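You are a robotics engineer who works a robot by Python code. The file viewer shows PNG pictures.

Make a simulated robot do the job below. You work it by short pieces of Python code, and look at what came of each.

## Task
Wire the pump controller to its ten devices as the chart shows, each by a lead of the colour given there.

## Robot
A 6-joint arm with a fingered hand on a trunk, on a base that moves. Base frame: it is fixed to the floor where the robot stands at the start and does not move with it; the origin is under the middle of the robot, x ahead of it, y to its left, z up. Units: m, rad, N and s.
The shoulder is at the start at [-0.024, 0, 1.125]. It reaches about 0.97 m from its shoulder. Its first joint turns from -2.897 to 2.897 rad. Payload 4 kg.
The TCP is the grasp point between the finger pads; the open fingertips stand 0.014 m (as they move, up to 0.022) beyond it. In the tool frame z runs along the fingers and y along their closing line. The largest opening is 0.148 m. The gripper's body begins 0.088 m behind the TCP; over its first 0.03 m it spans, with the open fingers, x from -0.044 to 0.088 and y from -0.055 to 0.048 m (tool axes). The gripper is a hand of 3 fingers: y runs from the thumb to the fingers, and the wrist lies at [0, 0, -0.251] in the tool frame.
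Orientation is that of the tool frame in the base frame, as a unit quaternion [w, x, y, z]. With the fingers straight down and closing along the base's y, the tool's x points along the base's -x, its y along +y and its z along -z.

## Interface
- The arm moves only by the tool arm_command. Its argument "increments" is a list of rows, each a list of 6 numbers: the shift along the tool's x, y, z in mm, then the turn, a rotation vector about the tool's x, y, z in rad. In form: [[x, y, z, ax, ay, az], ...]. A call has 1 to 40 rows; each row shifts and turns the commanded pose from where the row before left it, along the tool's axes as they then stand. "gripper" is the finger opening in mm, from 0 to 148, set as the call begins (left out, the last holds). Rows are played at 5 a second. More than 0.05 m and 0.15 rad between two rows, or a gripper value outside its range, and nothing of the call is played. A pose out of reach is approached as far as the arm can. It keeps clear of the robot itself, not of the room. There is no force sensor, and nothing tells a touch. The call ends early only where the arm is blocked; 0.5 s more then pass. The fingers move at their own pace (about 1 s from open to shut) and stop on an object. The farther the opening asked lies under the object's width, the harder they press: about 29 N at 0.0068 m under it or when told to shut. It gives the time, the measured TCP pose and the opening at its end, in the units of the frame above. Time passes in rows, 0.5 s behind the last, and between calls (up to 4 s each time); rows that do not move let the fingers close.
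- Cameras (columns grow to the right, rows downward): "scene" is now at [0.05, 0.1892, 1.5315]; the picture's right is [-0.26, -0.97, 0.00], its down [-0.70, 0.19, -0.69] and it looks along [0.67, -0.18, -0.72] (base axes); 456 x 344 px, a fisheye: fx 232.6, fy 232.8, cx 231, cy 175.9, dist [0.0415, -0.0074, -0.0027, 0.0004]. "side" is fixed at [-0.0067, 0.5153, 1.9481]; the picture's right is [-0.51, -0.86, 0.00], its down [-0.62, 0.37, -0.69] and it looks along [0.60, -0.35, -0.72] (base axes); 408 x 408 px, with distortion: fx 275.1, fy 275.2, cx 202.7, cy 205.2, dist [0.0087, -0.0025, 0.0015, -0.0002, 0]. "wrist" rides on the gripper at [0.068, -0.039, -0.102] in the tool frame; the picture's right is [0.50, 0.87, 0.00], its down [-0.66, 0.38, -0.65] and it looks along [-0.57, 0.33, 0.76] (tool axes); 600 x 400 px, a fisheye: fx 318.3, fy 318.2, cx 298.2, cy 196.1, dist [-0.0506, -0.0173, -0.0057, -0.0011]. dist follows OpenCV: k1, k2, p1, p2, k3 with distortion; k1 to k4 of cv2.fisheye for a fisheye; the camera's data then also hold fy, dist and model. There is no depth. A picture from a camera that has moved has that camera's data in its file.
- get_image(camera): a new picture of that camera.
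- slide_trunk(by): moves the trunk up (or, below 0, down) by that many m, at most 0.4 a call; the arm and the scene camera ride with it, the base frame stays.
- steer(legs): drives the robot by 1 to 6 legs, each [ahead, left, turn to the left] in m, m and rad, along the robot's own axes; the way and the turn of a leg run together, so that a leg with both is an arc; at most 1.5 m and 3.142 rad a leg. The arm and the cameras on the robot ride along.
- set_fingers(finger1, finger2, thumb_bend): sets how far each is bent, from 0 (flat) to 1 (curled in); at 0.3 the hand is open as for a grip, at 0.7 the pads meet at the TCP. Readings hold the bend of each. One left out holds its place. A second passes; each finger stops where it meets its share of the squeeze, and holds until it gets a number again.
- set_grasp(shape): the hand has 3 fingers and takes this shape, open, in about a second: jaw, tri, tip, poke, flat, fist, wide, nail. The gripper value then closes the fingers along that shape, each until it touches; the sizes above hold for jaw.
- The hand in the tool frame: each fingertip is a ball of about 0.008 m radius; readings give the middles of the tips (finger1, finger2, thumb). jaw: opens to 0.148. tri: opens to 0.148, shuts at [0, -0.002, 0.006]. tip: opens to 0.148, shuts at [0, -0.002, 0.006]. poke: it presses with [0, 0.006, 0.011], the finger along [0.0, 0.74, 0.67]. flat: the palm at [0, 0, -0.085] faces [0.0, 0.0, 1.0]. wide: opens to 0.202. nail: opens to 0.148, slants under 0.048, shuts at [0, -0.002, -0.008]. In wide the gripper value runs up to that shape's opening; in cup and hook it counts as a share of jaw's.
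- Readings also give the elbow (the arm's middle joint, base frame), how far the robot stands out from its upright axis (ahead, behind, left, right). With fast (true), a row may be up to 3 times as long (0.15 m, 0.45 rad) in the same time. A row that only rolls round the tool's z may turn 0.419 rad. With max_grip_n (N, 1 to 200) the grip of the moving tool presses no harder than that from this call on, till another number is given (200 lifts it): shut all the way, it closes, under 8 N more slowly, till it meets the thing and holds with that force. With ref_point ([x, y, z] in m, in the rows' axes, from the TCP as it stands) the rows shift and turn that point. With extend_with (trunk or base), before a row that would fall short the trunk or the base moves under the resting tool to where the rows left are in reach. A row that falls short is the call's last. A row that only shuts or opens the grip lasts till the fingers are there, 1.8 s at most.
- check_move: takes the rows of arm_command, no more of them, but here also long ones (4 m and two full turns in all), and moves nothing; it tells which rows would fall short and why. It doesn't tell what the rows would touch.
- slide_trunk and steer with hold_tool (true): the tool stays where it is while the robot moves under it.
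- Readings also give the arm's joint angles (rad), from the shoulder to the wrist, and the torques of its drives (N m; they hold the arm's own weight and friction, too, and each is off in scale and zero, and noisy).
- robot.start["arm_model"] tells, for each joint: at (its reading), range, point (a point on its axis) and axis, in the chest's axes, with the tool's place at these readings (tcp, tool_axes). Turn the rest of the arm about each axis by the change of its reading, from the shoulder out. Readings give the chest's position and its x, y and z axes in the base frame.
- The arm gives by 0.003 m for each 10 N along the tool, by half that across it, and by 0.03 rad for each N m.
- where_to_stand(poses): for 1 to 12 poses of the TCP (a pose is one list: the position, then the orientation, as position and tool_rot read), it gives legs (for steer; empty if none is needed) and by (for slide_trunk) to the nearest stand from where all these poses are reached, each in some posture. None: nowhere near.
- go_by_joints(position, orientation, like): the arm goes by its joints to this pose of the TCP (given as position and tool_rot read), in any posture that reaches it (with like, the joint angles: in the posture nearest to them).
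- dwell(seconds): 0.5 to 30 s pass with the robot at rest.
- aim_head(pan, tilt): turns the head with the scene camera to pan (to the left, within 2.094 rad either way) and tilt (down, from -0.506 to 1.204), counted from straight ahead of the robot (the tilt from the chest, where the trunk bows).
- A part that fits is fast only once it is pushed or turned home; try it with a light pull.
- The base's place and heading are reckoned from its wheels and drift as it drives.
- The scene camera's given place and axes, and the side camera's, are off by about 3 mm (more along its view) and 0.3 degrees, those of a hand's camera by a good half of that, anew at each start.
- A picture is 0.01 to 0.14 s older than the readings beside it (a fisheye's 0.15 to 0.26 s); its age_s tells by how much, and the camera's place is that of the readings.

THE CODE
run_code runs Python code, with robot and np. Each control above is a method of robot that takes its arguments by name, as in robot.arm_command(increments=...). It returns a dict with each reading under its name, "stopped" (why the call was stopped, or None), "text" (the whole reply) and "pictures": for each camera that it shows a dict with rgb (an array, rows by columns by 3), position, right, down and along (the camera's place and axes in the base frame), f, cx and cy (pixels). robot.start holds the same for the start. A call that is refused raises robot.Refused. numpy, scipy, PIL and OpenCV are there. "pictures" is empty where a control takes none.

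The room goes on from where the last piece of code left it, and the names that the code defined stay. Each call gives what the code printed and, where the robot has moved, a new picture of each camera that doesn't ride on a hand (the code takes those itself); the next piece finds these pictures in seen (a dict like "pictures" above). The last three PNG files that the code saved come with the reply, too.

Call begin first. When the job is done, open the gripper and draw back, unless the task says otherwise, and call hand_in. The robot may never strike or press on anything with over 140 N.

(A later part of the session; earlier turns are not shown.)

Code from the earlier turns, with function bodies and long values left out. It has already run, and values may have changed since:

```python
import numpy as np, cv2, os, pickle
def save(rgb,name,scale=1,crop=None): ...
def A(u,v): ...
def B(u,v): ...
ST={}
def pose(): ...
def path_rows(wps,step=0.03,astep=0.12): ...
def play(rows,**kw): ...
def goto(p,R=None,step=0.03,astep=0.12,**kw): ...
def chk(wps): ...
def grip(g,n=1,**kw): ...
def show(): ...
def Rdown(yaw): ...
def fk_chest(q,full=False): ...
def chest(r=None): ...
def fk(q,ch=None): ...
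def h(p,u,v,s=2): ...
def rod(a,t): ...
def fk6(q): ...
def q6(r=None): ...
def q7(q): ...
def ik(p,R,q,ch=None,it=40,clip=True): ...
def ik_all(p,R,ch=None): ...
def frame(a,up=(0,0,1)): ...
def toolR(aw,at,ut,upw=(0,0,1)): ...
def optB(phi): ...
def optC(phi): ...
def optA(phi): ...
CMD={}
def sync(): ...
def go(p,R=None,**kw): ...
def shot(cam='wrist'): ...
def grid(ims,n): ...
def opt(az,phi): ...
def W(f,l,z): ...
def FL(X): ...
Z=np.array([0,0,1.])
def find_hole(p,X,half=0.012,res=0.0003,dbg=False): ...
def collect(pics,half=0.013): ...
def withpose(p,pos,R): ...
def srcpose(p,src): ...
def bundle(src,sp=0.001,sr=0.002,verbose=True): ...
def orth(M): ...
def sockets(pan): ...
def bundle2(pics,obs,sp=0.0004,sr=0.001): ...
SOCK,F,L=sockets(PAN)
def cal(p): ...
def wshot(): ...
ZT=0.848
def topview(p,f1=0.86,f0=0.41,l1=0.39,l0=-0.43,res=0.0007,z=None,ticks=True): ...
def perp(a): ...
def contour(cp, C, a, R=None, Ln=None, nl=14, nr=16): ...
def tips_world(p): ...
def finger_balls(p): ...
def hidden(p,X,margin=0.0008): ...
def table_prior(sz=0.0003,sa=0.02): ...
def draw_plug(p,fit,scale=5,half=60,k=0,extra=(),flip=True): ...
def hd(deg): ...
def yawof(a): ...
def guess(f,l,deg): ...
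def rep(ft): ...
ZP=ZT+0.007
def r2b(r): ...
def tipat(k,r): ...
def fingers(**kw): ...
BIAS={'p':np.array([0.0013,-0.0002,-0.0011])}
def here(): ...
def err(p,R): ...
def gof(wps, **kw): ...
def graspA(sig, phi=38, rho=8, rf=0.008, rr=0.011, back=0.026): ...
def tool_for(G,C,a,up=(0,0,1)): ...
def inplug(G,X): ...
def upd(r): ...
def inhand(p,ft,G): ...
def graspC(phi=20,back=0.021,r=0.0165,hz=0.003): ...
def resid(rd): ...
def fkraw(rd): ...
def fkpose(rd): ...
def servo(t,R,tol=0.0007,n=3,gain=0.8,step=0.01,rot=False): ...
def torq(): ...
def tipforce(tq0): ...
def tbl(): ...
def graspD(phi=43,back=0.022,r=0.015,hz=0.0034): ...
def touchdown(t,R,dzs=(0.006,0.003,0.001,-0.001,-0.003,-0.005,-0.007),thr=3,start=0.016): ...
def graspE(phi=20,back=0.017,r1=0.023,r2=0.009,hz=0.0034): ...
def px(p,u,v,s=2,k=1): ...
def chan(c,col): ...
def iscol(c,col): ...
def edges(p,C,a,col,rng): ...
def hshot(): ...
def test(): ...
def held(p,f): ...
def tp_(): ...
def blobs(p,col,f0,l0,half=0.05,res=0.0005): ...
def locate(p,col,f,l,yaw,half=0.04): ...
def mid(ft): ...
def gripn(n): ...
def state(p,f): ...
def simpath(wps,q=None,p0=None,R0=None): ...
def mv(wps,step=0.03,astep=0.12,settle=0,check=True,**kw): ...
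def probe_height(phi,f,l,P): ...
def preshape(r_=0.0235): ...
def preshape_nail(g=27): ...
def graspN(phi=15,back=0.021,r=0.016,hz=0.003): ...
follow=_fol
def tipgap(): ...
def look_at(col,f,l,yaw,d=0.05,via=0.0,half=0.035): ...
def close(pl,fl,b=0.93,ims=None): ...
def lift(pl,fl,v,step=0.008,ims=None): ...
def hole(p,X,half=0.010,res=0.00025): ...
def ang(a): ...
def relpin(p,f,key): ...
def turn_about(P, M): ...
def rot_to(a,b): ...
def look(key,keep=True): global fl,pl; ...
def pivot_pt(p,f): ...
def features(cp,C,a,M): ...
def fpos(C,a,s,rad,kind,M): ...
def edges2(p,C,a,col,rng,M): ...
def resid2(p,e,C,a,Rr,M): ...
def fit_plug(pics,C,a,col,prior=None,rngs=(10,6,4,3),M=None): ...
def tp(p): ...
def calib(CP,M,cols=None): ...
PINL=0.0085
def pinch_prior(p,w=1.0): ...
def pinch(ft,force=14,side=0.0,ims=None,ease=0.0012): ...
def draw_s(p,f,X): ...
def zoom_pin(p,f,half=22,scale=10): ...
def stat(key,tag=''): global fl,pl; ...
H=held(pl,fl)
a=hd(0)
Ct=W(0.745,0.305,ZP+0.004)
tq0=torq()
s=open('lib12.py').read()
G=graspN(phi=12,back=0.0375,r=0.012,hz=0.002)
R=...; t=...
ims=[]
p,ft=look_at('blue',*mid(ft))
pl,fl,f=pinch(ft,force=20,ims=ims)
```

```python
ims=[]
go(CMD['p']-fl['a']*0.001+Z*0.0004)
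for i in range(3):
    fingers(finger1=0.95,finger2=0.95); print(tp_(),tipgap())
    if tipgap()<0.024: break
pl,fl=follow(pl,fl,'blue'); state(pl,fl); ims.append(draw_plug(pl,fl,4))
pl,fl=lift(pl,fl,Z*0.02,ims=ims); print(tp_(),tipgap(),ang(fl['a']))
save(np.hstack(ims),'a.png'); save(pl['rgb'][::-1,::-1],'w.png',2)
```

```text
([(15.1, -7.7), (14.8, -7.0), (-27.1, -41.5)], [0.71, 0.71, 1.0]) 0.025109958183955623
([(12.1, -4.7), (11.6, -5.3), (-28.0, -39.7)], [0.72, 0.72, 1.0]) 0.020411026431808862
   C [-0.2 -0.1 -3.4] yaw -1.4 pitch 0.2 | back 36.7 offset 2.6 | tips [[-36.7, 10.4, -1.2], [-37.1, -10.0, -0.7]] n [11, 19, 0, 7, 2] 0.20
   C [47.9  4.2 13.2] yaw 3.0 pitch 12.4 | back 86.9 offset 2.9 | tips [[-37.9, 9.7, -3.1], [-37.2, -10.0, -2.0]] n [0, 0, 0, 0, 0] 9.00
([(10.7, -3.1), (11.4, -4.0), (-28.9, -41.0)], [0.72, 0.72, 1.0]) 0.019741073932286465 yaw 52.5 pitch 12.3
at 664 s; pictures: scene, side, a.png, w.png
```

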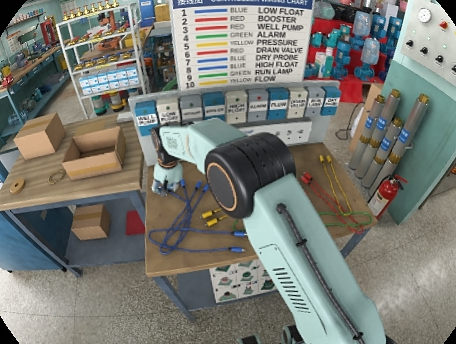

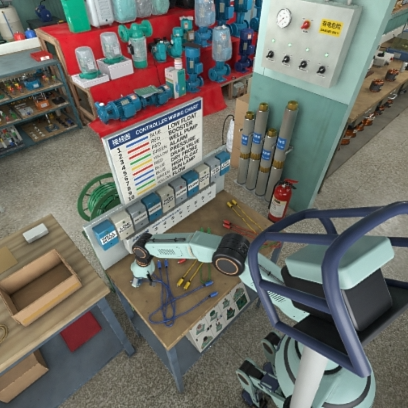

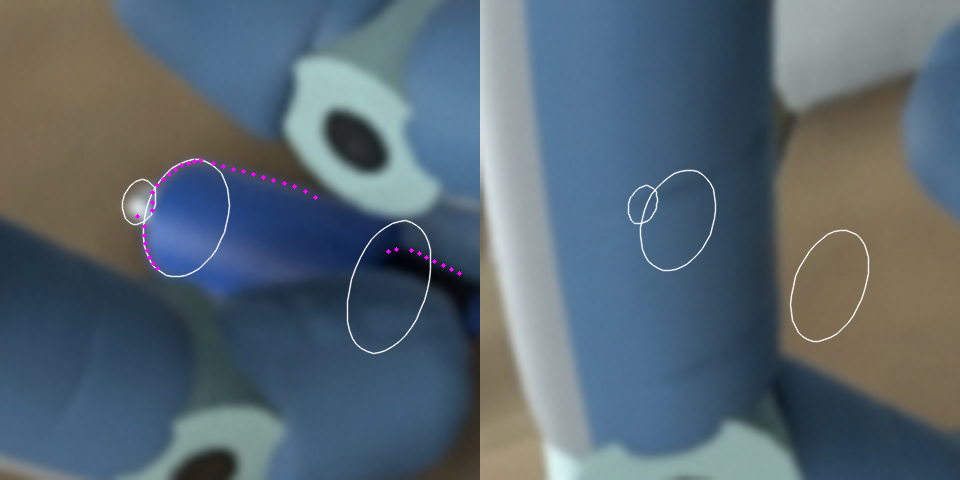

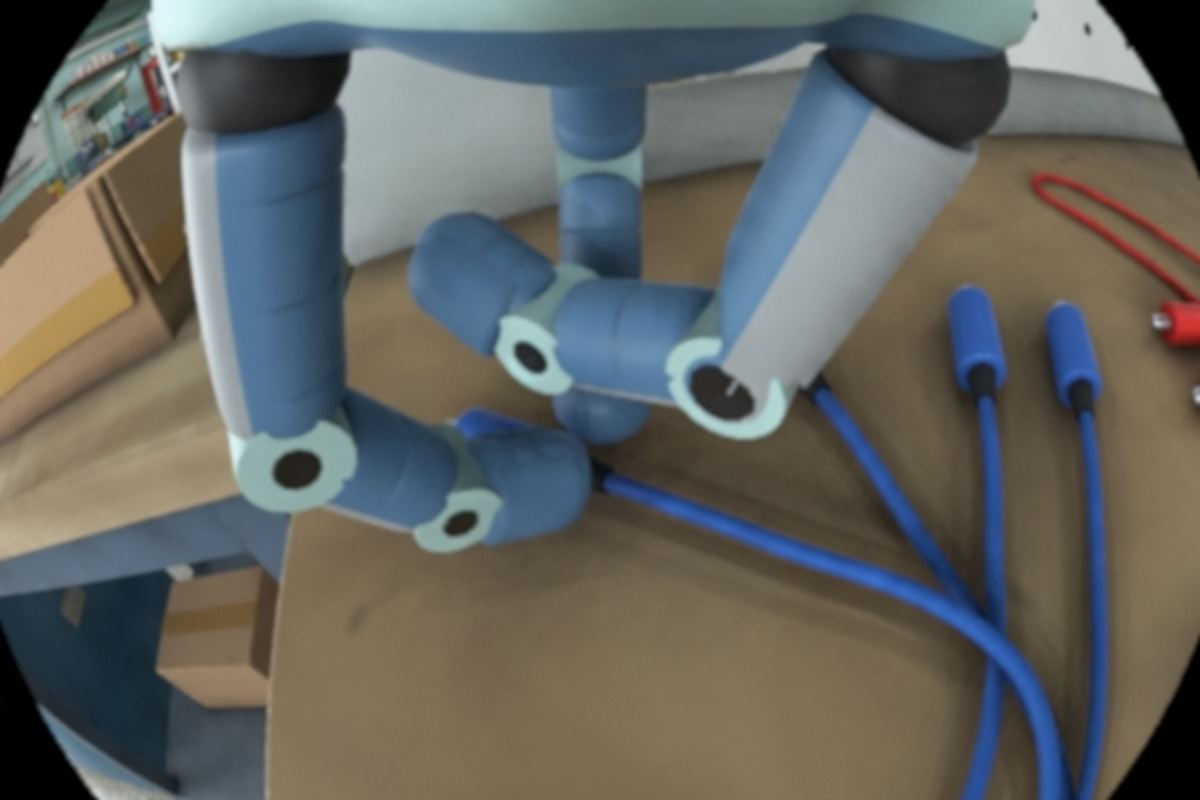

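```python
go(CMD['p']+Z*0.02,step=0.01)
for i in range(2):
    fingers(finger1=0.95,finger2=0.95); print('shut',tp_(),round(tipgap()*1000,1))
for b in (1.0,0.9):
    preshape_nail(24); gripn(2)
    for i in range(7):
        fingers(finger1=b,finger2=b); print(b,tp_(),round(tipgap()*1000,1),ST['r']['time_s'])
        if tipgap()<0.018: break
    gripn(20)
print(ST['r']['text'])
```

```text
shut ([(3.6, -8.4), (3.0, -9.9), (-27.3, -41.5)], [0.76, 0.76, 1.0]) 11.0
shut ([(3.4, -8.6), (3.0, -9.9), (-26.6, -41.4)], [0.76, 0.77, 1.0]) 11.4
([(20.4, -8.9), (19.1, -8.8), (-25.9, -37.2)], [0.69, 0.7, 0.99])
1.0 ([(13.9, -10.6), (13.7, -11.1), (-27.6, -42.1)], [0.73, 0.73, 1.0]) 23.6 676.6
1.0 ([(9.3, -12.7), (8.7, -13.5), (-25.2, -42.2)], [0.76, 0.76, 1.0]) 16.1 677.9
([(19.7, -8.6), (19.7, -9.3), (-27.4, -38.7)], [0.69, 0.69, 1.0])
0.9 ([(17.2, -9.0), (17.1, -7.5), (-26.4, -41.1)], [0.71, 0.71, 1.0]) 29.3 689.3
0.9 ([(13.0, -9.1), (12.7, -8.7), (-26.4, -41.1)], [0.73, 0.73, 1.0]) 23.0 690.6
0.9 ([(9.7, -10.3), (6.8, -10.9), (-26.3, -41.5)], [0.75, 0.76, 1.0]) 14.4 691.9
time_s: 692.6
position: [0.6386, 0.4439, 0.8875]
tool_rot: [0.021, 0.233, 0.967, 0.102]
finger_gap: 0.0258
shape: fingers
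bend: [0.76, 0.77, 1.0]
fingertips: [[0.0058, 0.0005, -0.0107], [-0.0053, -0.0014, -0.0117], [0.0006, 0.028, -0.0405]]
joint angles: [-0.424, 0.806, 0.0, 1.042, 0.033, 0.949, -0.48]
joint torques: [-1.95, -23.48, -0.82, -9.28, 0.04, -0.08, 0.06]
elbow: [0.358, 0.1928, 1.2438]
joints allow a turn about the tool's z of: [3.491, -2.443]
trunk travel left (down, up): [-0.215, 0.102]
robot x, y, heading: [0.1194, 0.0143, 0.223]
stands out: [0.656, 0.305, 0.358, 0.26]
chest position: [0.0558, 0.0012, 1.068]
chest axes: [[0.9609, 0.2163, -0.173], [-0.2196, 0.9756, 0.0], [0.1687, 0.038, 0.9849]]
head pan, tilt: [-0.201, 0.801]
at 693 s; pictures: scene, side
```

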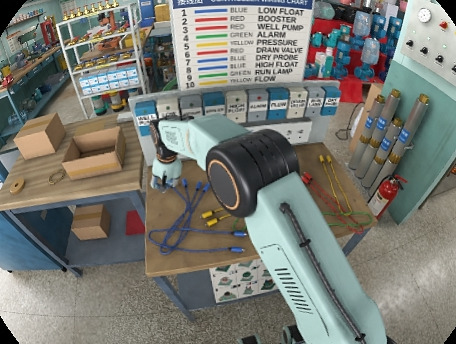

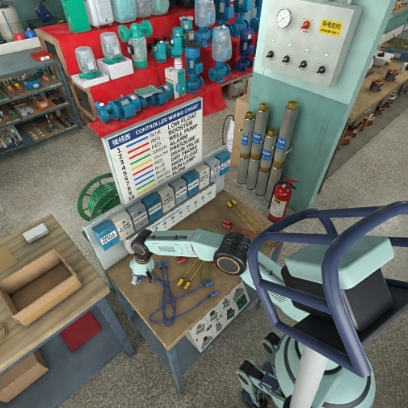

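```python
ims=[]
preshape_nail(24)
G=graspN(phi=10,back=0.0385,r=0.012,hz=0.002)
p,ft=look_at('blue',*mid(ft))
pl,fl,f=pinch(ft,force=2,ims=None,ease=0.002); print(tp_())
def tz(): 
    t,R=here(); return ((np.array(ST['r']['fingertips'])[:2]@R.T+t)[:,2]-ZT)*1000
print('tz',tz())
fingers(finger1=1.0,finger2=1.0); print(tp_(),tipgap(),tz())
pl,fl=follow(pl,fl,'blue',prior=table_prior(0.0007)); state(pl,fl); ims.append(draw_plug(pl,fl,4))
tq0=torq()
for i in range(6):
    go(CMD['p']-Z*0.001); f=tipforce(tq0); print(f.round(1),tz())
    if f[2]>1.6: break
pl,fl=follow(pl,fl,'blue',prior=table_prior(0.0007)); state(pl,fl); ims.append(draw_plug(pl,fl,4))
save(np.hstack(ims),'a.png'); save(pl['rgb'][::-1,::-1],'w.png',2)
```

```text
([(20.0, -7.9), (19.4, -7.7), (-25.9, -36.7)], [0.69, 0.69, 0.99])
  plug mid [0.7433 0.3024 0.855 ] yaw 49.4 pitch 0.0 n 0 [0, 0, 0, 0, 0] med 9.00 []
  down [(0.003, 6.0, 4.9)] [-0.1 -1.6  7.1] [-0.8 -0.4  1.6]
   C [ 10.  -26.8  -7.1] yaw -77.7 pitch 0.1 | back 36.2 offset 10.2 | tips [[-34.2, 17.2, 2.6], [-36.2, -16.3, 3.4]] n [0, 0, 0, 0, 0] 9.00
([(20.0, -7.9), (18.4, -9.0), (-26.6, -42.3)], [0.69, 0.7, 1.0])
tz [16.8155 17.5283]
([(14.6, -10.2), (16.7, -8.1), (-26.6, -42.3)], [0.73, 0.71, 1.0]) 0.026824429164476176 [17.435  15.5672]
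Traceback (most recent call last):
  File "code94", line 11, in <module>
    pl,fl=follow(pl,fl,'blue',prior=table_prior(0.0007)); state(pl,fl); ims.append(draw_plug(pl,fl,4))
          ~~~~~~^^^^^^^^^^^^^^^^^^^^^^^^^^^^^^^^^^^^^^^^
  File "code46", line 10, in follow
    f=fit_plug(p,t1+M@(fold['C']-t0),M@fold['a'],col,prior=pinch_prior(p),**kw); return p,f
TypeError: fit_plug() got multiple values for keyword argument 'prior'
at 708 s; pictures: scene, side
```

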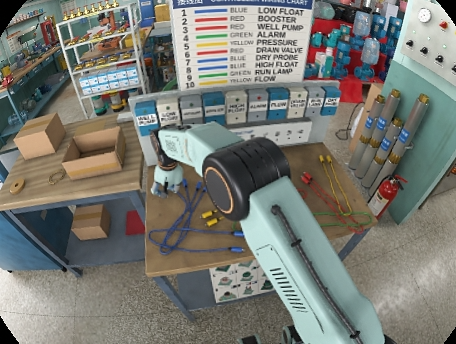

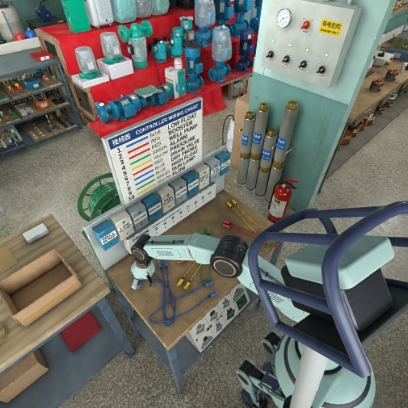

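```python
save(p['rgb'][::-1,::-1],'a.png',1.5)
go(CMD['p']+Z*0.05,step=0.015,settle=2)
p=wshot(); save(p['rgb'][::-1,::-1],'w.png',1.5)
```

```text
at 710 s; pictures: scene, side, a.png, w.png
```

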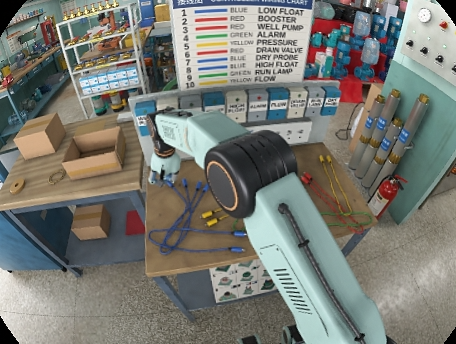

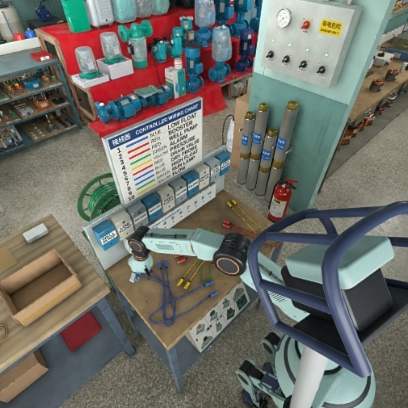

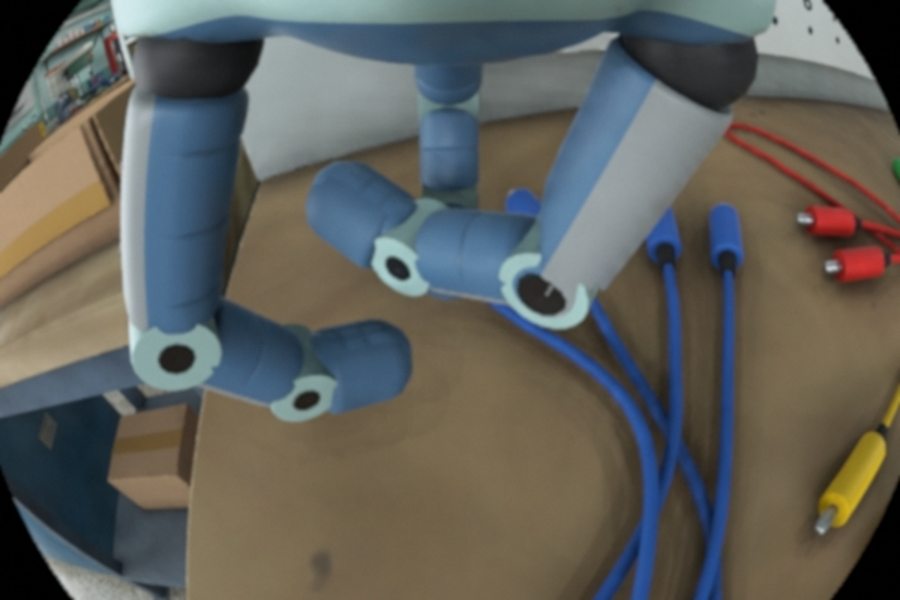

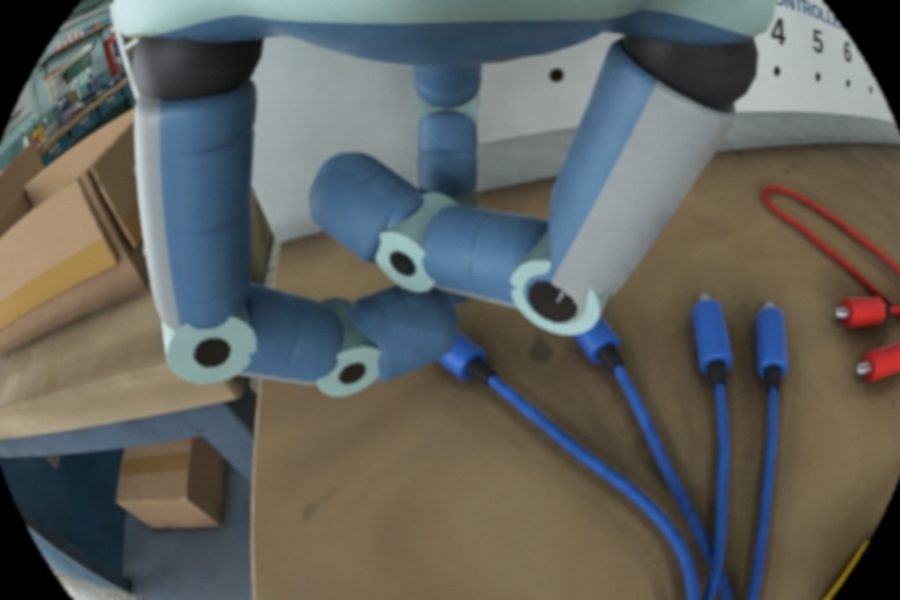

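```python
src='''
def follow(pold,fold,col,prior=None,**kw):
    t0,R0=pold['tool']; p=hshot(); t1,R1=p['tool']; M=R1@R0.T
    f=fit_plug(p,t1+M@(fold['C']-t0),M@fold['a'],col,prior=prior or pinch_prior(p),**kw); return p,f
def tz():
    t,R=here(); return (((np.array(ST['r']['fingertips'])[:2]@R.T+t)[:,2]-ZT)*1000).round(1)
def view(col,f,l,yaw,half=0.04,h=0.055,via=None):
    t,R=tool_for(G,*guess(f,l,yaw)); t=t+Z*h-R[:,0]*0.028+hd(yaw)*0.02
    gof((via or [])+[(t,R)],settle=3); p=wshot(); ft=locate(p,col,f,l,yaw,half); rep(ft); return p,ft
def flip(p): return p['rgb'][::-1,::-1]
def good(ft,n=28): 
    if ft['n']<n or ft['med']>0.45: raise RuntimeError('poor fit %d %.2f'%(ft['n'],ft['med']))
'''
open('lib15.py','w').write(src); exec(src)
preshape_nail(24)
p,ft=view('blue',0.745,0.285,25)
save(flip(p),'w.png',1.5); save(draw_plug(p,ft,4),'a.png')
```

```text
([(20.0, -7.7), (20.2, -7.4), (-25.3, -37.3)], [0.69, 0.69, 0.99])
  plug mid [0.7678 0.2815 0.8551] yaw 30.2 pitch -0.6 n 64 [32, 12, 8, 3, 9] med 0.24 []
at 719 s; pictures: scene, side, w.png, a.png
```

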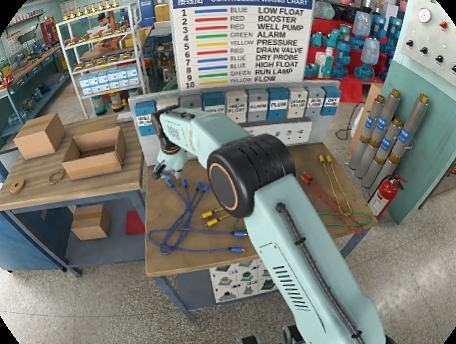

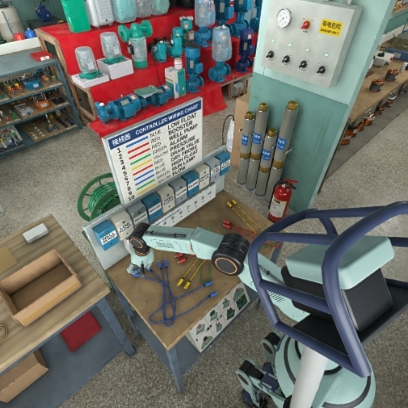

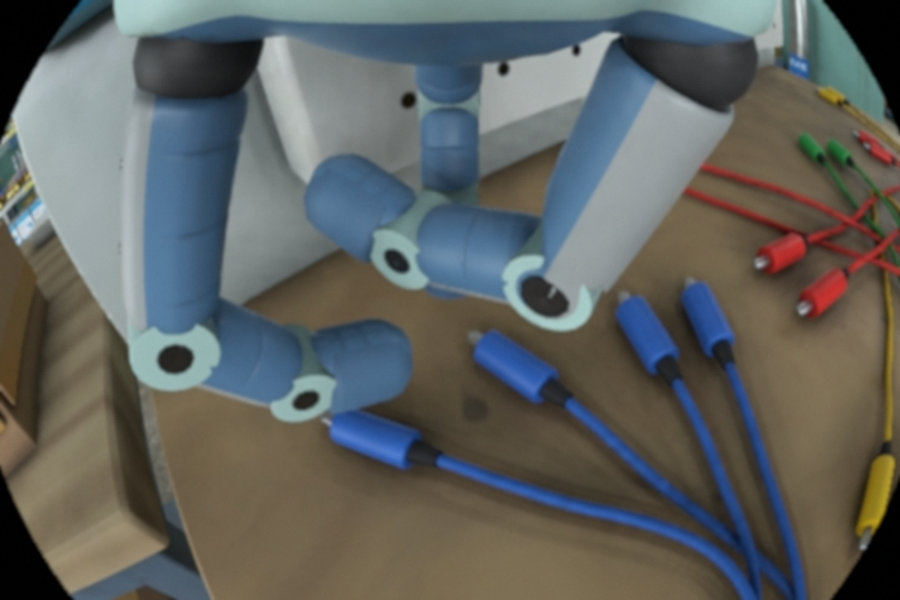

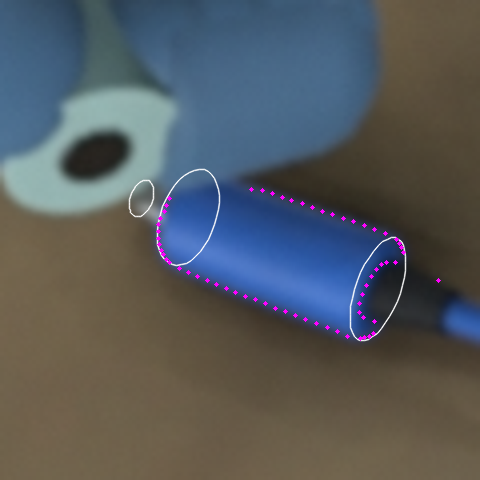

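```python
ims=[]
p,ft=look_at('blue',*mid(ft),d=0.04); good(ft)
pl,fl,f=pinch(ft,force=2,ims=None,ease=0.002); print(tp_(),tz()); good(fl)
fingers(finger1=1.0,finger2=1.0); print(tp_(),tipgap(),tz())
pl,fl=follow(pl,fl,'blue',prior=table_prior(0.0007)); state(pl,fl); ims.append(draw_plug(pl,fl,4))
tq0=torq()
for i in range(6):
    go(CMD['p']-Z*0.001); f=tipforce(tq0); print(f.round(1),tz(),tp_())
    if f[2]>1.6: break
pl,fl=follow(pl,fl,'blue',prior=table_prior(0.0007)); state(pl,fl); ims.append(draw_plug(pl,fl,4))
save(np.hstack(ims),'a.png'); save(flip(pl),'w.png',2)
```

```text
plug mid [0.7681 0.2818 0.855 ] yaw 29.7 pitch -0.9 n 64 [29, 20, 0, 6, 9] med 0.16 []
  down [(0.003, 2.4, 0.5), (0.001, 1.7, 0.2), (0.0, 0.5, 0.3), (-0.001, -0.5, 2.3)] [-0.2 -0.8  0.2] [-1.5 -0.7  0.7]
   C [0.2 0.4 0.5] yaw 0.7 pitch -0.6 | back 34.8 offset 1.5 | tips [[-34.5, 17.3, 2.4], [-34.5, -16.4, 2.3]] n [20, 20, 1, 7, 6] 0.17
([(20.0, -7.7), (19.2, -7.6), (-26.2, -41.8)], [0.69, 0.69, 0.99]) [9.7 9.4]
([(14.6, -9.1), (14.1, -11.0), (-26.2, -41.8)], [0.73, 0.73, 1.0]) 0.024675088652323016 [10.6 12.4]
   C [ 0.4  0.5 -0.3] yaw 3.1 pitch -0.1 | back 37.9 offset 4.5 | tips [[-37.5, 12.7, 3.3], [-37.5, -11.9, 5.2]] n [17, 20, 0, 11, 3] 0.20
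[ 0.4  0.2 -0.1] [12.3 12. ] ([(11.2, -12.0), (10.8, -11.7), (-26.2, -41.8)], [0.74, 0.74, 1.0])
[ 1.   0.8 -0.3] [11.1 10.8] ([(11.2, -12.0), (10.8, -11.7), (-27.1, -42.6)], [0.74, 0.74, 1.0])
[0.3 0.6 0.1] [10.2  9.9] ([(11.2, -12.0), (10.8, -11.7), (-27.1, -42.6)], [0.74, 0.74, 1.0])
[0.3 0.3 0.8] [9.7 9.3] ([(11.2, -12.0), (10.8, -11.7), (-27.1, -42.6)], [0.75, 0.74, 1.0])
[-0.6  0.   1.9] [9.1 8.6] ([(10.4, -12.1), (10.8, -11.7), (-27.1, -42.6)], [0.75, 0.74, 1.0])
   C [ 0.7 -0.3  4.6] yaw -2.8 pitch 0.9 | back 40.7 offset 1.7 | tips [[-40.0, 9.0, 5.9], [-40.2, -9.6, 5.5]] n [14, 20, 0, 2, 0] 0.14
at 730 s; pictures: scene, side, a.png, w.png
```

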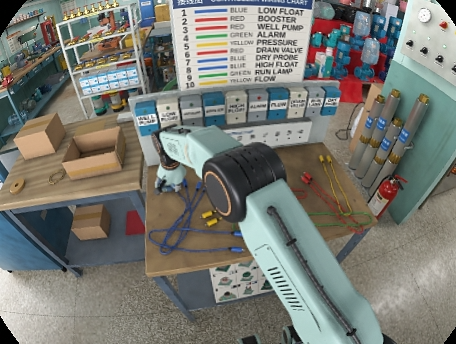

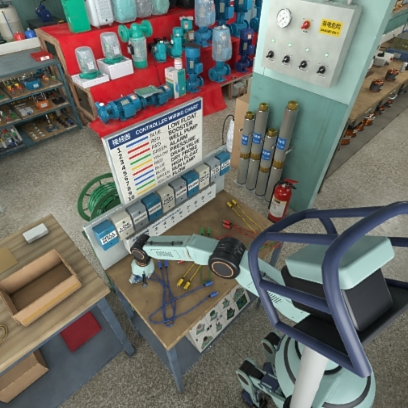

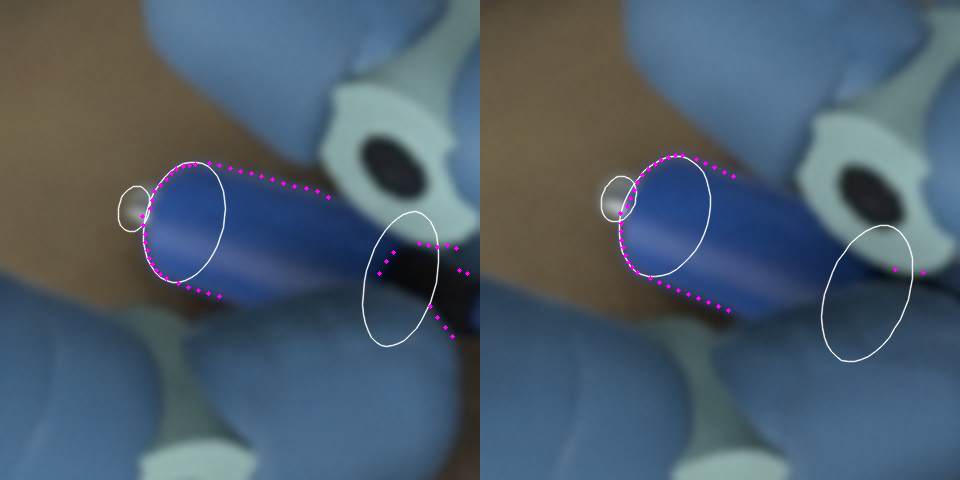

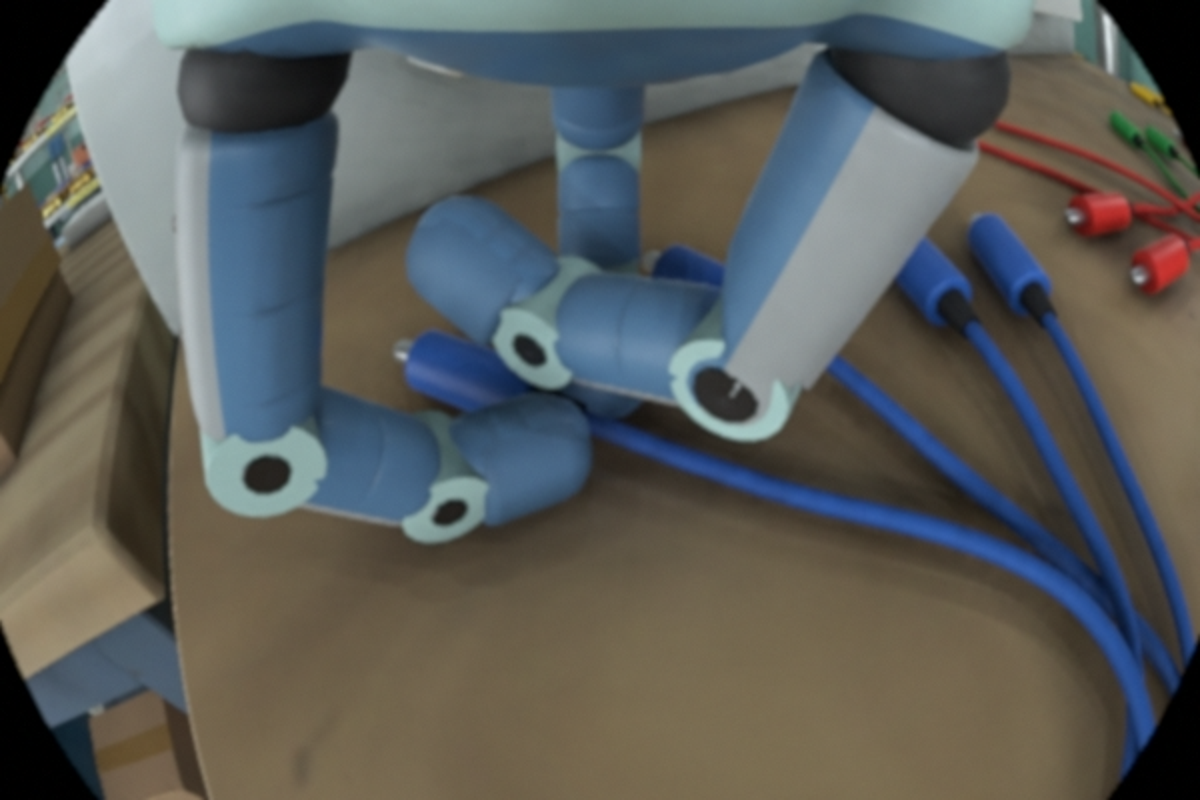

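```python
ims=[]
go(CMD['p']+Z*0.001,max_grip_n=12)
fingers(finger1=1.0,finger2=1.0); print(tp_(),tipgap(),tz())
pl,fl=follow(pl,fl,'blue',prior=table_prior(0.001,0.05)); state(pl,fl); ims.append(draw_plug(pl,fl,4))
free=lambda C,a: np.zeros(0)
go(CMD['p']+Z*0.008,step=0.004,settle=1); pl,fl=follow(pl,fl,'blue'); state(pl,fl); ims.append(draw_plug(pl,fl,4)); print(tp_(),tipgap(),tz())
go(CMD['p']+Z*0.015,step=0.005,settle=1); pl,fl=follow(pl,fl,'blue'); state(pl,fl); ims.append(draw_plug(pl,fl,4)); print(tp_(),tipgap(),tz())
save(np.hstack(ims),'a.png'); save(flip(pl),'w.png',2)
```

```text
([(9.8, -10.2), (9.8, -9.0), (-27.3, -42.7)], [0.74, 0.74, 1.0]) 0.01834611675532454 [9.2 7.8]
   C [ 1.1 -1.7  5.3] yaw -3.8 pitch 6.2 | back 42.1 offset 2.4 | tips [[-40.9, 9.0, 3.8], [-41.1, -9.3, 2.6]] n [15, 20, 0, 2, 0] 0.20
   C [-0.3 -0.3  4.8] yaw -0.0 pitch 10.9 | back 40.3 offset 6.0 | tips [[-40.9, 9.0, 3.8], [-41.1, -9.3, 2.6]] n [18, 20, 0, 1, 0] 0.18
([(9.8, -10.2), (9.8, -9.0), (-27.3, -42.7)], [0.74, 0.74, 1.0]) 0.01834611675532454 [16.1 14.7]
   C [ 0.2 -0.6  4.6] yaw 0.0 pitch 11.2 | back 40.7 offset 6.5 | tips [[-40.9, 9.0, 3.8], [-41.1, -9.3, 2.6]] n [19, 20, 0, 1, 0] 0.21
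([(9.8, -10.2), (9.8, -9.0), (-27.3, -42.7)], [0.74, 0.74, 1.0]) 0.01834611675532454 [29.2 27.8]
at 733 s; pictures: scene, side, a.png, w.png
```

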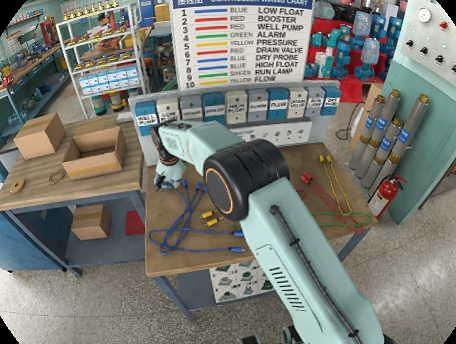

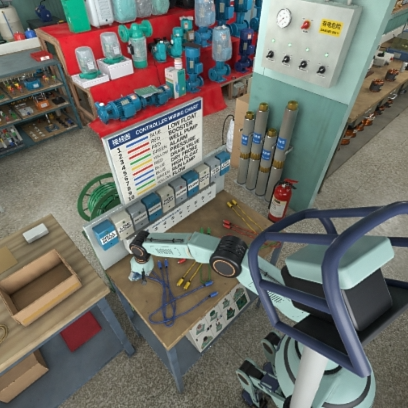

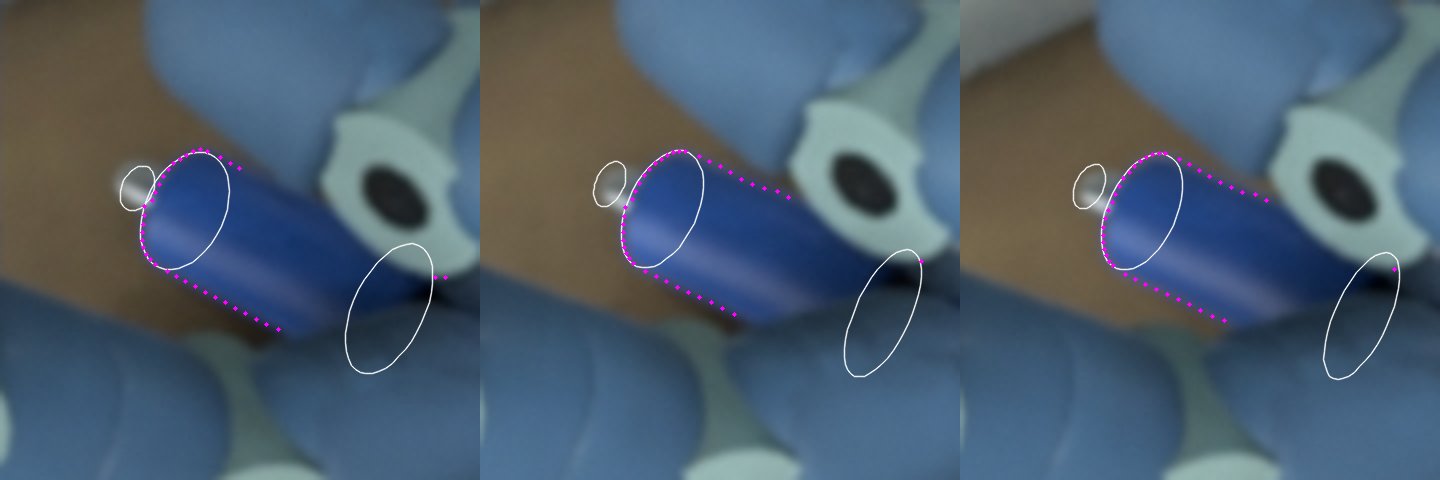

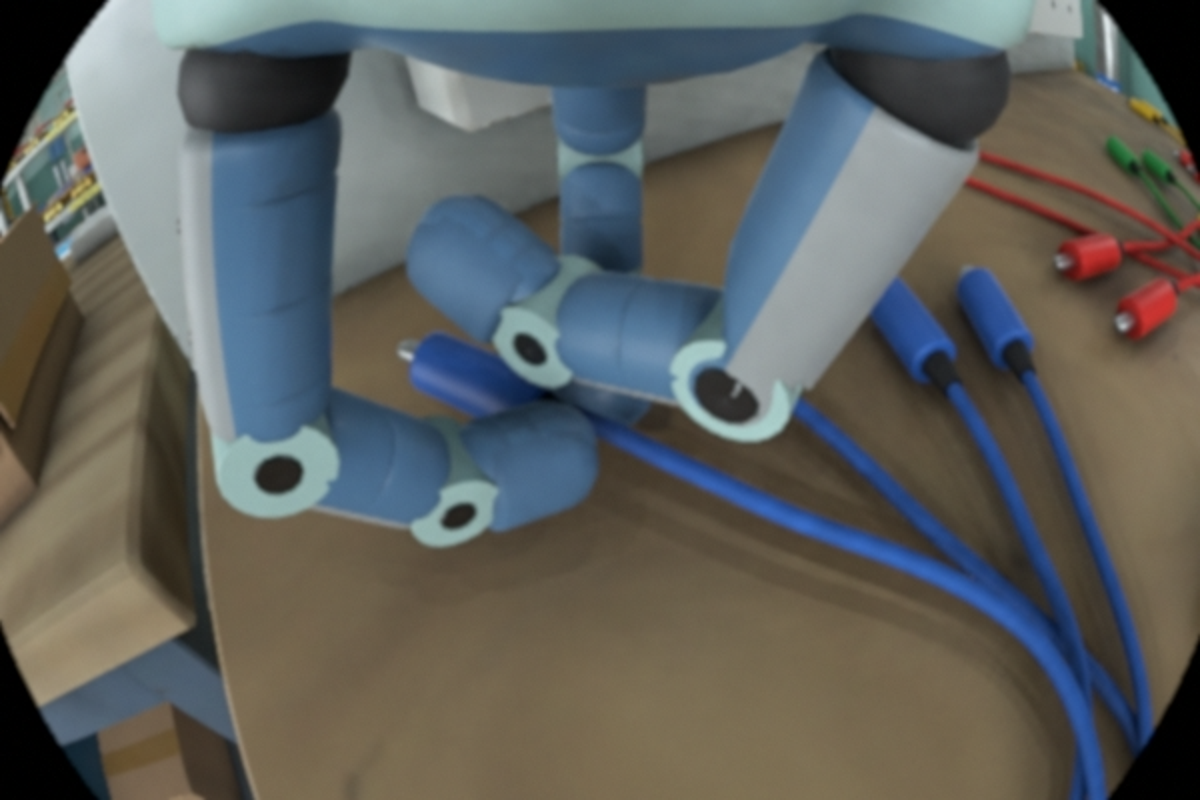

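```python
ims=[]
H=held(pl,fl)
def tool_at(H,tip,phi_up=0.0):
    # tool pose with the pin's tip at tip, the plug heading along F, pitched up by phi_up (deg)
    a=F*np.cos(np.radians(phi_up))+Z*np.sin(np.radians(phi_up)); return tool_for(H,tip-a*PINL,a)
t,R=tool_at(H,SOCK['c1']-F*0.03,9)
gof([(here()[0]+Z*0.03,None,0.012),(t,R,0.012)],astep=0.08,settle=3)
d,Xh=look('c1'); print(tp_(),tipgap())
t,R=tool_at(held(pl,fl),SOCK['c1']-F*0.012,9)
gof([(t,R,0.008)],settle=3)
d,Xh=look('c1')
save(np.hstack(ims),'a.png'); save(flip(pl),'w.png',2)
```

```text
C [ 0.1 -1.1  4.6] yaw -0.5 pitch 10.1 | back 40.7 offset 5.8 | tips [[-40.9, 9.0, 3.8], [-41.1, -9.3, 2.6]] n [20, 20, 0, 2, 1] 0.13
   pin-hole [-29.54  -3.43  -4.02] yaw -0.8 pitch 7.8 hole shift None
([(9.8, -10.2), (9.8, -9.0), (-27.3, -42.7)], [0.74, 0.74, 1.0]) 0.01834611675532454
   C [-0.6 -0.9  5.2] yaw -1.3 pitch 9.9 | back 40.1 offset 4.9 | tips [[-40.9, 9.0, 3.8], [-41.1, -9.3, 2.6]] n [13, 20, 0, 1, 0] 0.13
   pin-hole [-12.21  -2.5   -3.32] yaw -1.1 pitch 8.5 hole shift [-0.   -0.25  0.08]
at 737 s; pictures: scene, side, a.png, w.png
```

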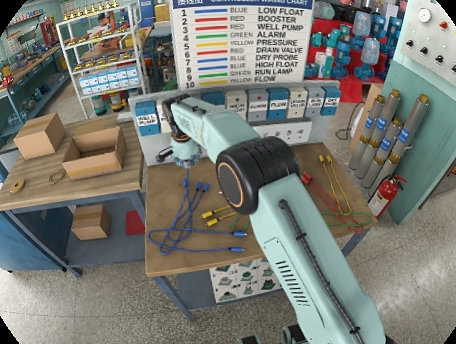

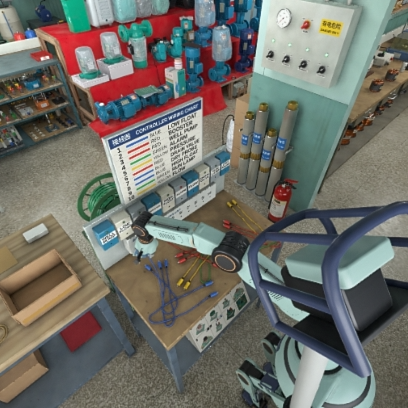

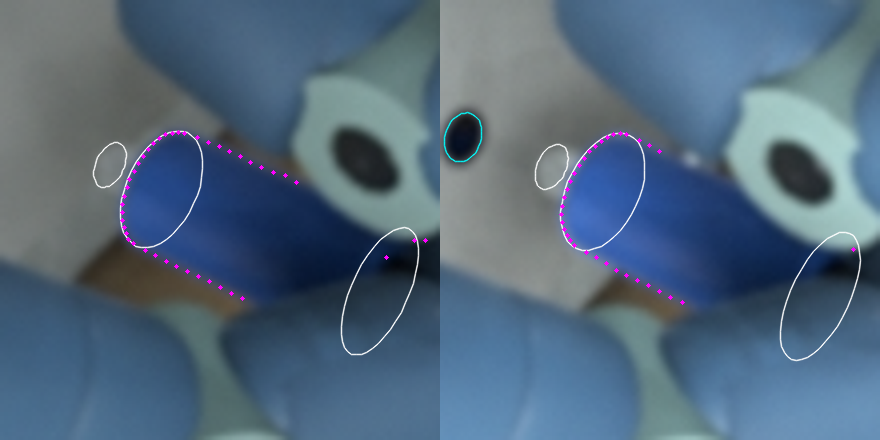

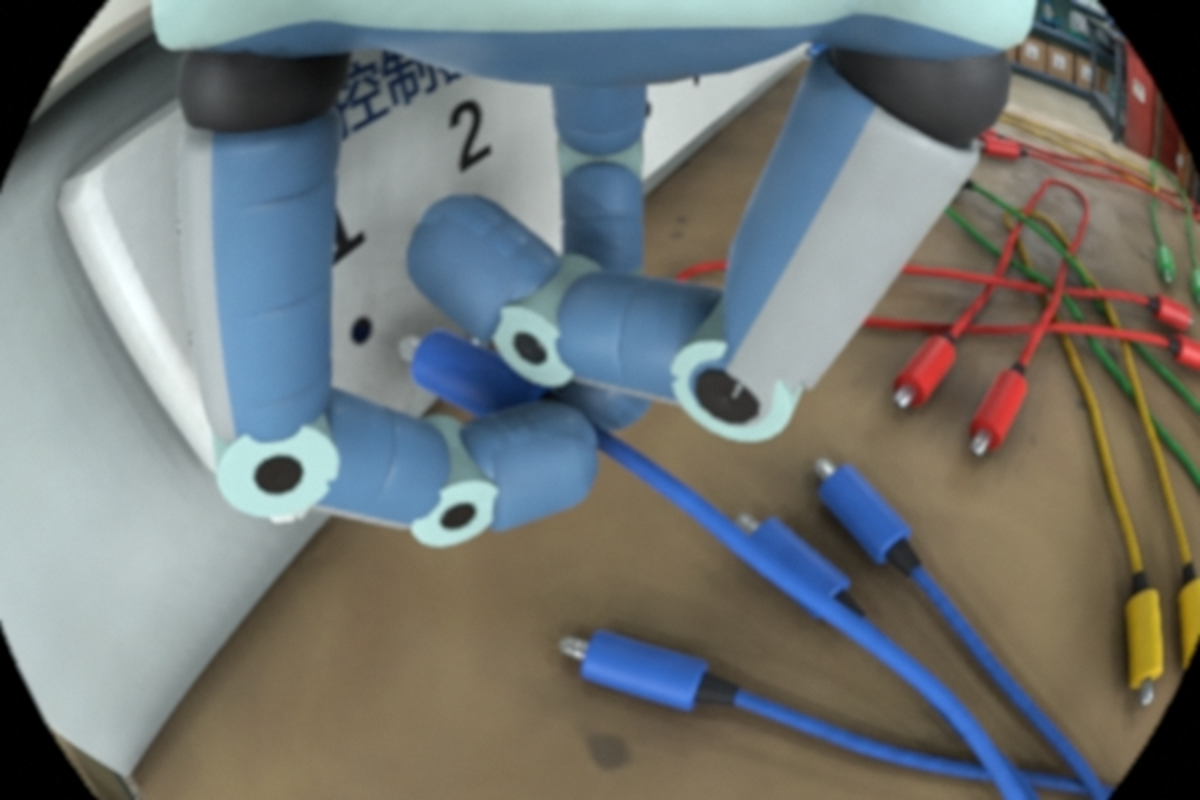

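```python
ims=[]
go(CMD['p']-L*d[1]-Z*d[2]+F*0.005,step=0.004,settle=2); d,Xh=look('c1')
go(CMD['p']-L*d[1]*0.8-Z*d[2]*0.8+F*(-d[0]-0.003),step=0.003,settle=2); d,Xh=look('c1')
tq0=torq(); zs=[]
for i in range(5):
    go(CMD['p']+F*0.0013,step=0.002,settle=1)
    f=stat('c1',i); zs.append(zoom_pin(pl,fl,20,6))
    if f[0]<-3: break
save(np.hstack(ims),'a.png'); save(np.hstack(zs),'b.png')
```

```text
C [-0.6 -0.9  5.2] yaw -1.2 pitch 9.6 | back 40.2 offset 4.7 | tips [[-40.9, 9.0, 3.8], [-41.1, -9.3, 2.6]] n [13, 20, 0, 2, 0] 0.11
   pin-hole [-6.79  0.14 -0.78] yaw -1.1 pitch 8.3 hole shift [ 0.   -1.64 -0.06]
   C [-1.  -0.6  5.4] yaw -0.9 pitch 9.1 | back 39.9 offset 4.1 | tips [[-40.9, 9.0, 3.8], [-41.1, -9.3, 2.6]] n [13, 20, 0, 2, 0] 0.16
   pin-hole [-4.47  0.38  1.37] yaw -0.7 pitch 7.8 hole shift [-0.   -0.25 -0.37]
0 F [-0.8  0.2  0. ] gap 18.3 tool [-53.8   0.3 -12.5] tip [-1.4 -1.5 -0.8] yaw -1.6 pitch 10.0 back 41.1 off 7.1 [18, 20, 0, 2, 0]
1 F [-0.9 -0.1  0.4] gap 18.3 tool [-51.9  -0.  -12.3] tip [-0.8 -0.8  0.1] yaw -0.8 pitch 8.4 back 40.1 off 4.8 [14, 20, 0, 2, 0]
2 F [-1.2 -0.2 -0.6] gap 18.3 tool [-51.    1.4 -11.8] tip [0.9 0.1 0.3] yaw -1.1 pitch 9.9 back 40.8 off 6.5 [18, 20, 0, 2, 0]
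3 F [-3.1  0.1 -0.1] gap 18.3 tool [-49.8   0.3 -12.5] tip [-0.9  0.6 -0.2] yaw -0.1 pitch 4.3 back 38.1 off 1.4 [11, 20, 0, 2, 0]
at 741 s; pictures: scene, side, a.png, b.png
```

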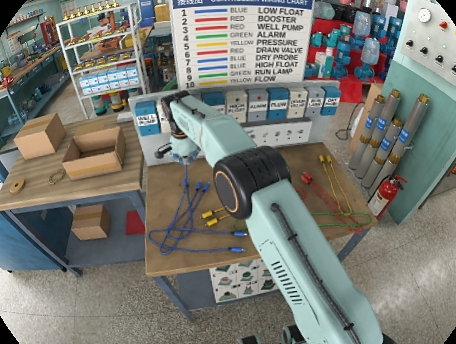

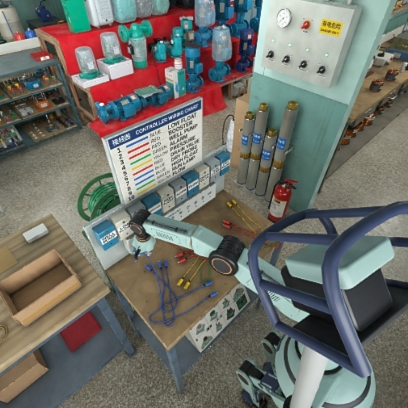

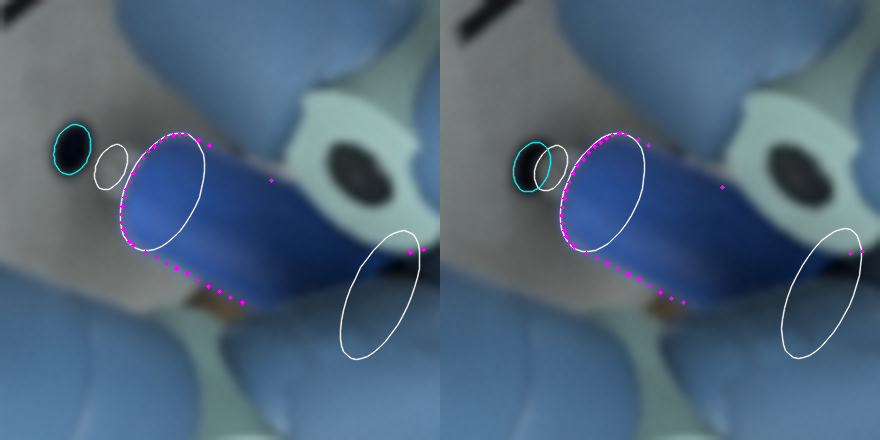

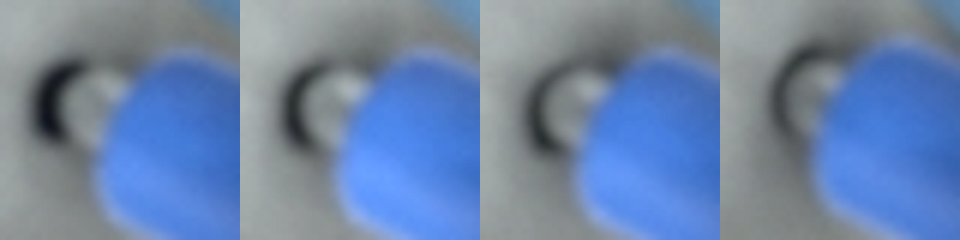

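```python
zs=[]; ims=[]
for i in range(6):
    go(CMD['p']+F*0.0015+(Z*0.002 if i<2 else 0),step=0.003,settle=1)
    f=stat('c1',i); zs.append(zoom_pin(pl,fl,30,4)); 
    if f[0]<-14 or abs(fl['a'][2])>0.25 or abs(yawof(fl['a']))>12: break
save(np.hstack(zs),'b.png'); save(flip(pl),'w.png',2); print(tp_())
```

```text
0 F [-3.7  0.2 -0.4] gap 17.6 tool [-48.8   0.9 -10.2] tip [ 1.8 -0.1  0.5] yaw -1.2 pitch 7.4 back 40.7 off 6.8 [18, 20, 0, 0, 0]
1 F [-4.8  0.  -0.5] gap 17.7 tool [-47.3  -0.2  -8.6] tip [ 2.2 -0.6  1.1] yaw -0.9 pitch 4.8 back 39.9 off 5.9 [16, 20, 0, 1, 0]
2 F [-5.9 -0.3 -0.3] gap 18.4 tool [-46.5   1.3  -7.5] tip [1.6 1.6 0.6] yaw -0.4 pitch 1.9 back 39.5 off 5.0 [18, 20, 0, 0, 0]
3 F [-6.1  0.1 -0.3] gap 18.4 tool [-44.4   0.4  -7.6] tip [ 2.6 -0.  -0.6] yaw -1.3 pitch 0.3 back 38.5 off 4.5 [14, 20, 0, 0, 0]
4 F [-6.6 -0.2 -0.6] gap 18.4 tool [-43.6   1.   -7.6] tip [2.1 1.1 0.3] yaw -0.7 pitch 1.3 back 37.1 off 4.5 [13, 20, 0, 0, 0]
5 F [-7.1  0.3 -0.9] gap 19.1 tool [-42.1   1.2  -7.3] tip [3.4 0.3 0.3] yaw -1.7 pitch 1.9 back 37.1 off 5.0 [11, 20, 0, 1, 0]
([(9.4, -11.3), (8.6, -10.6), (-27.3, -42.7)], [0.75, 0.75, 1.0])
at 744 s; pictures: scene, side, b.png, w.png
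```

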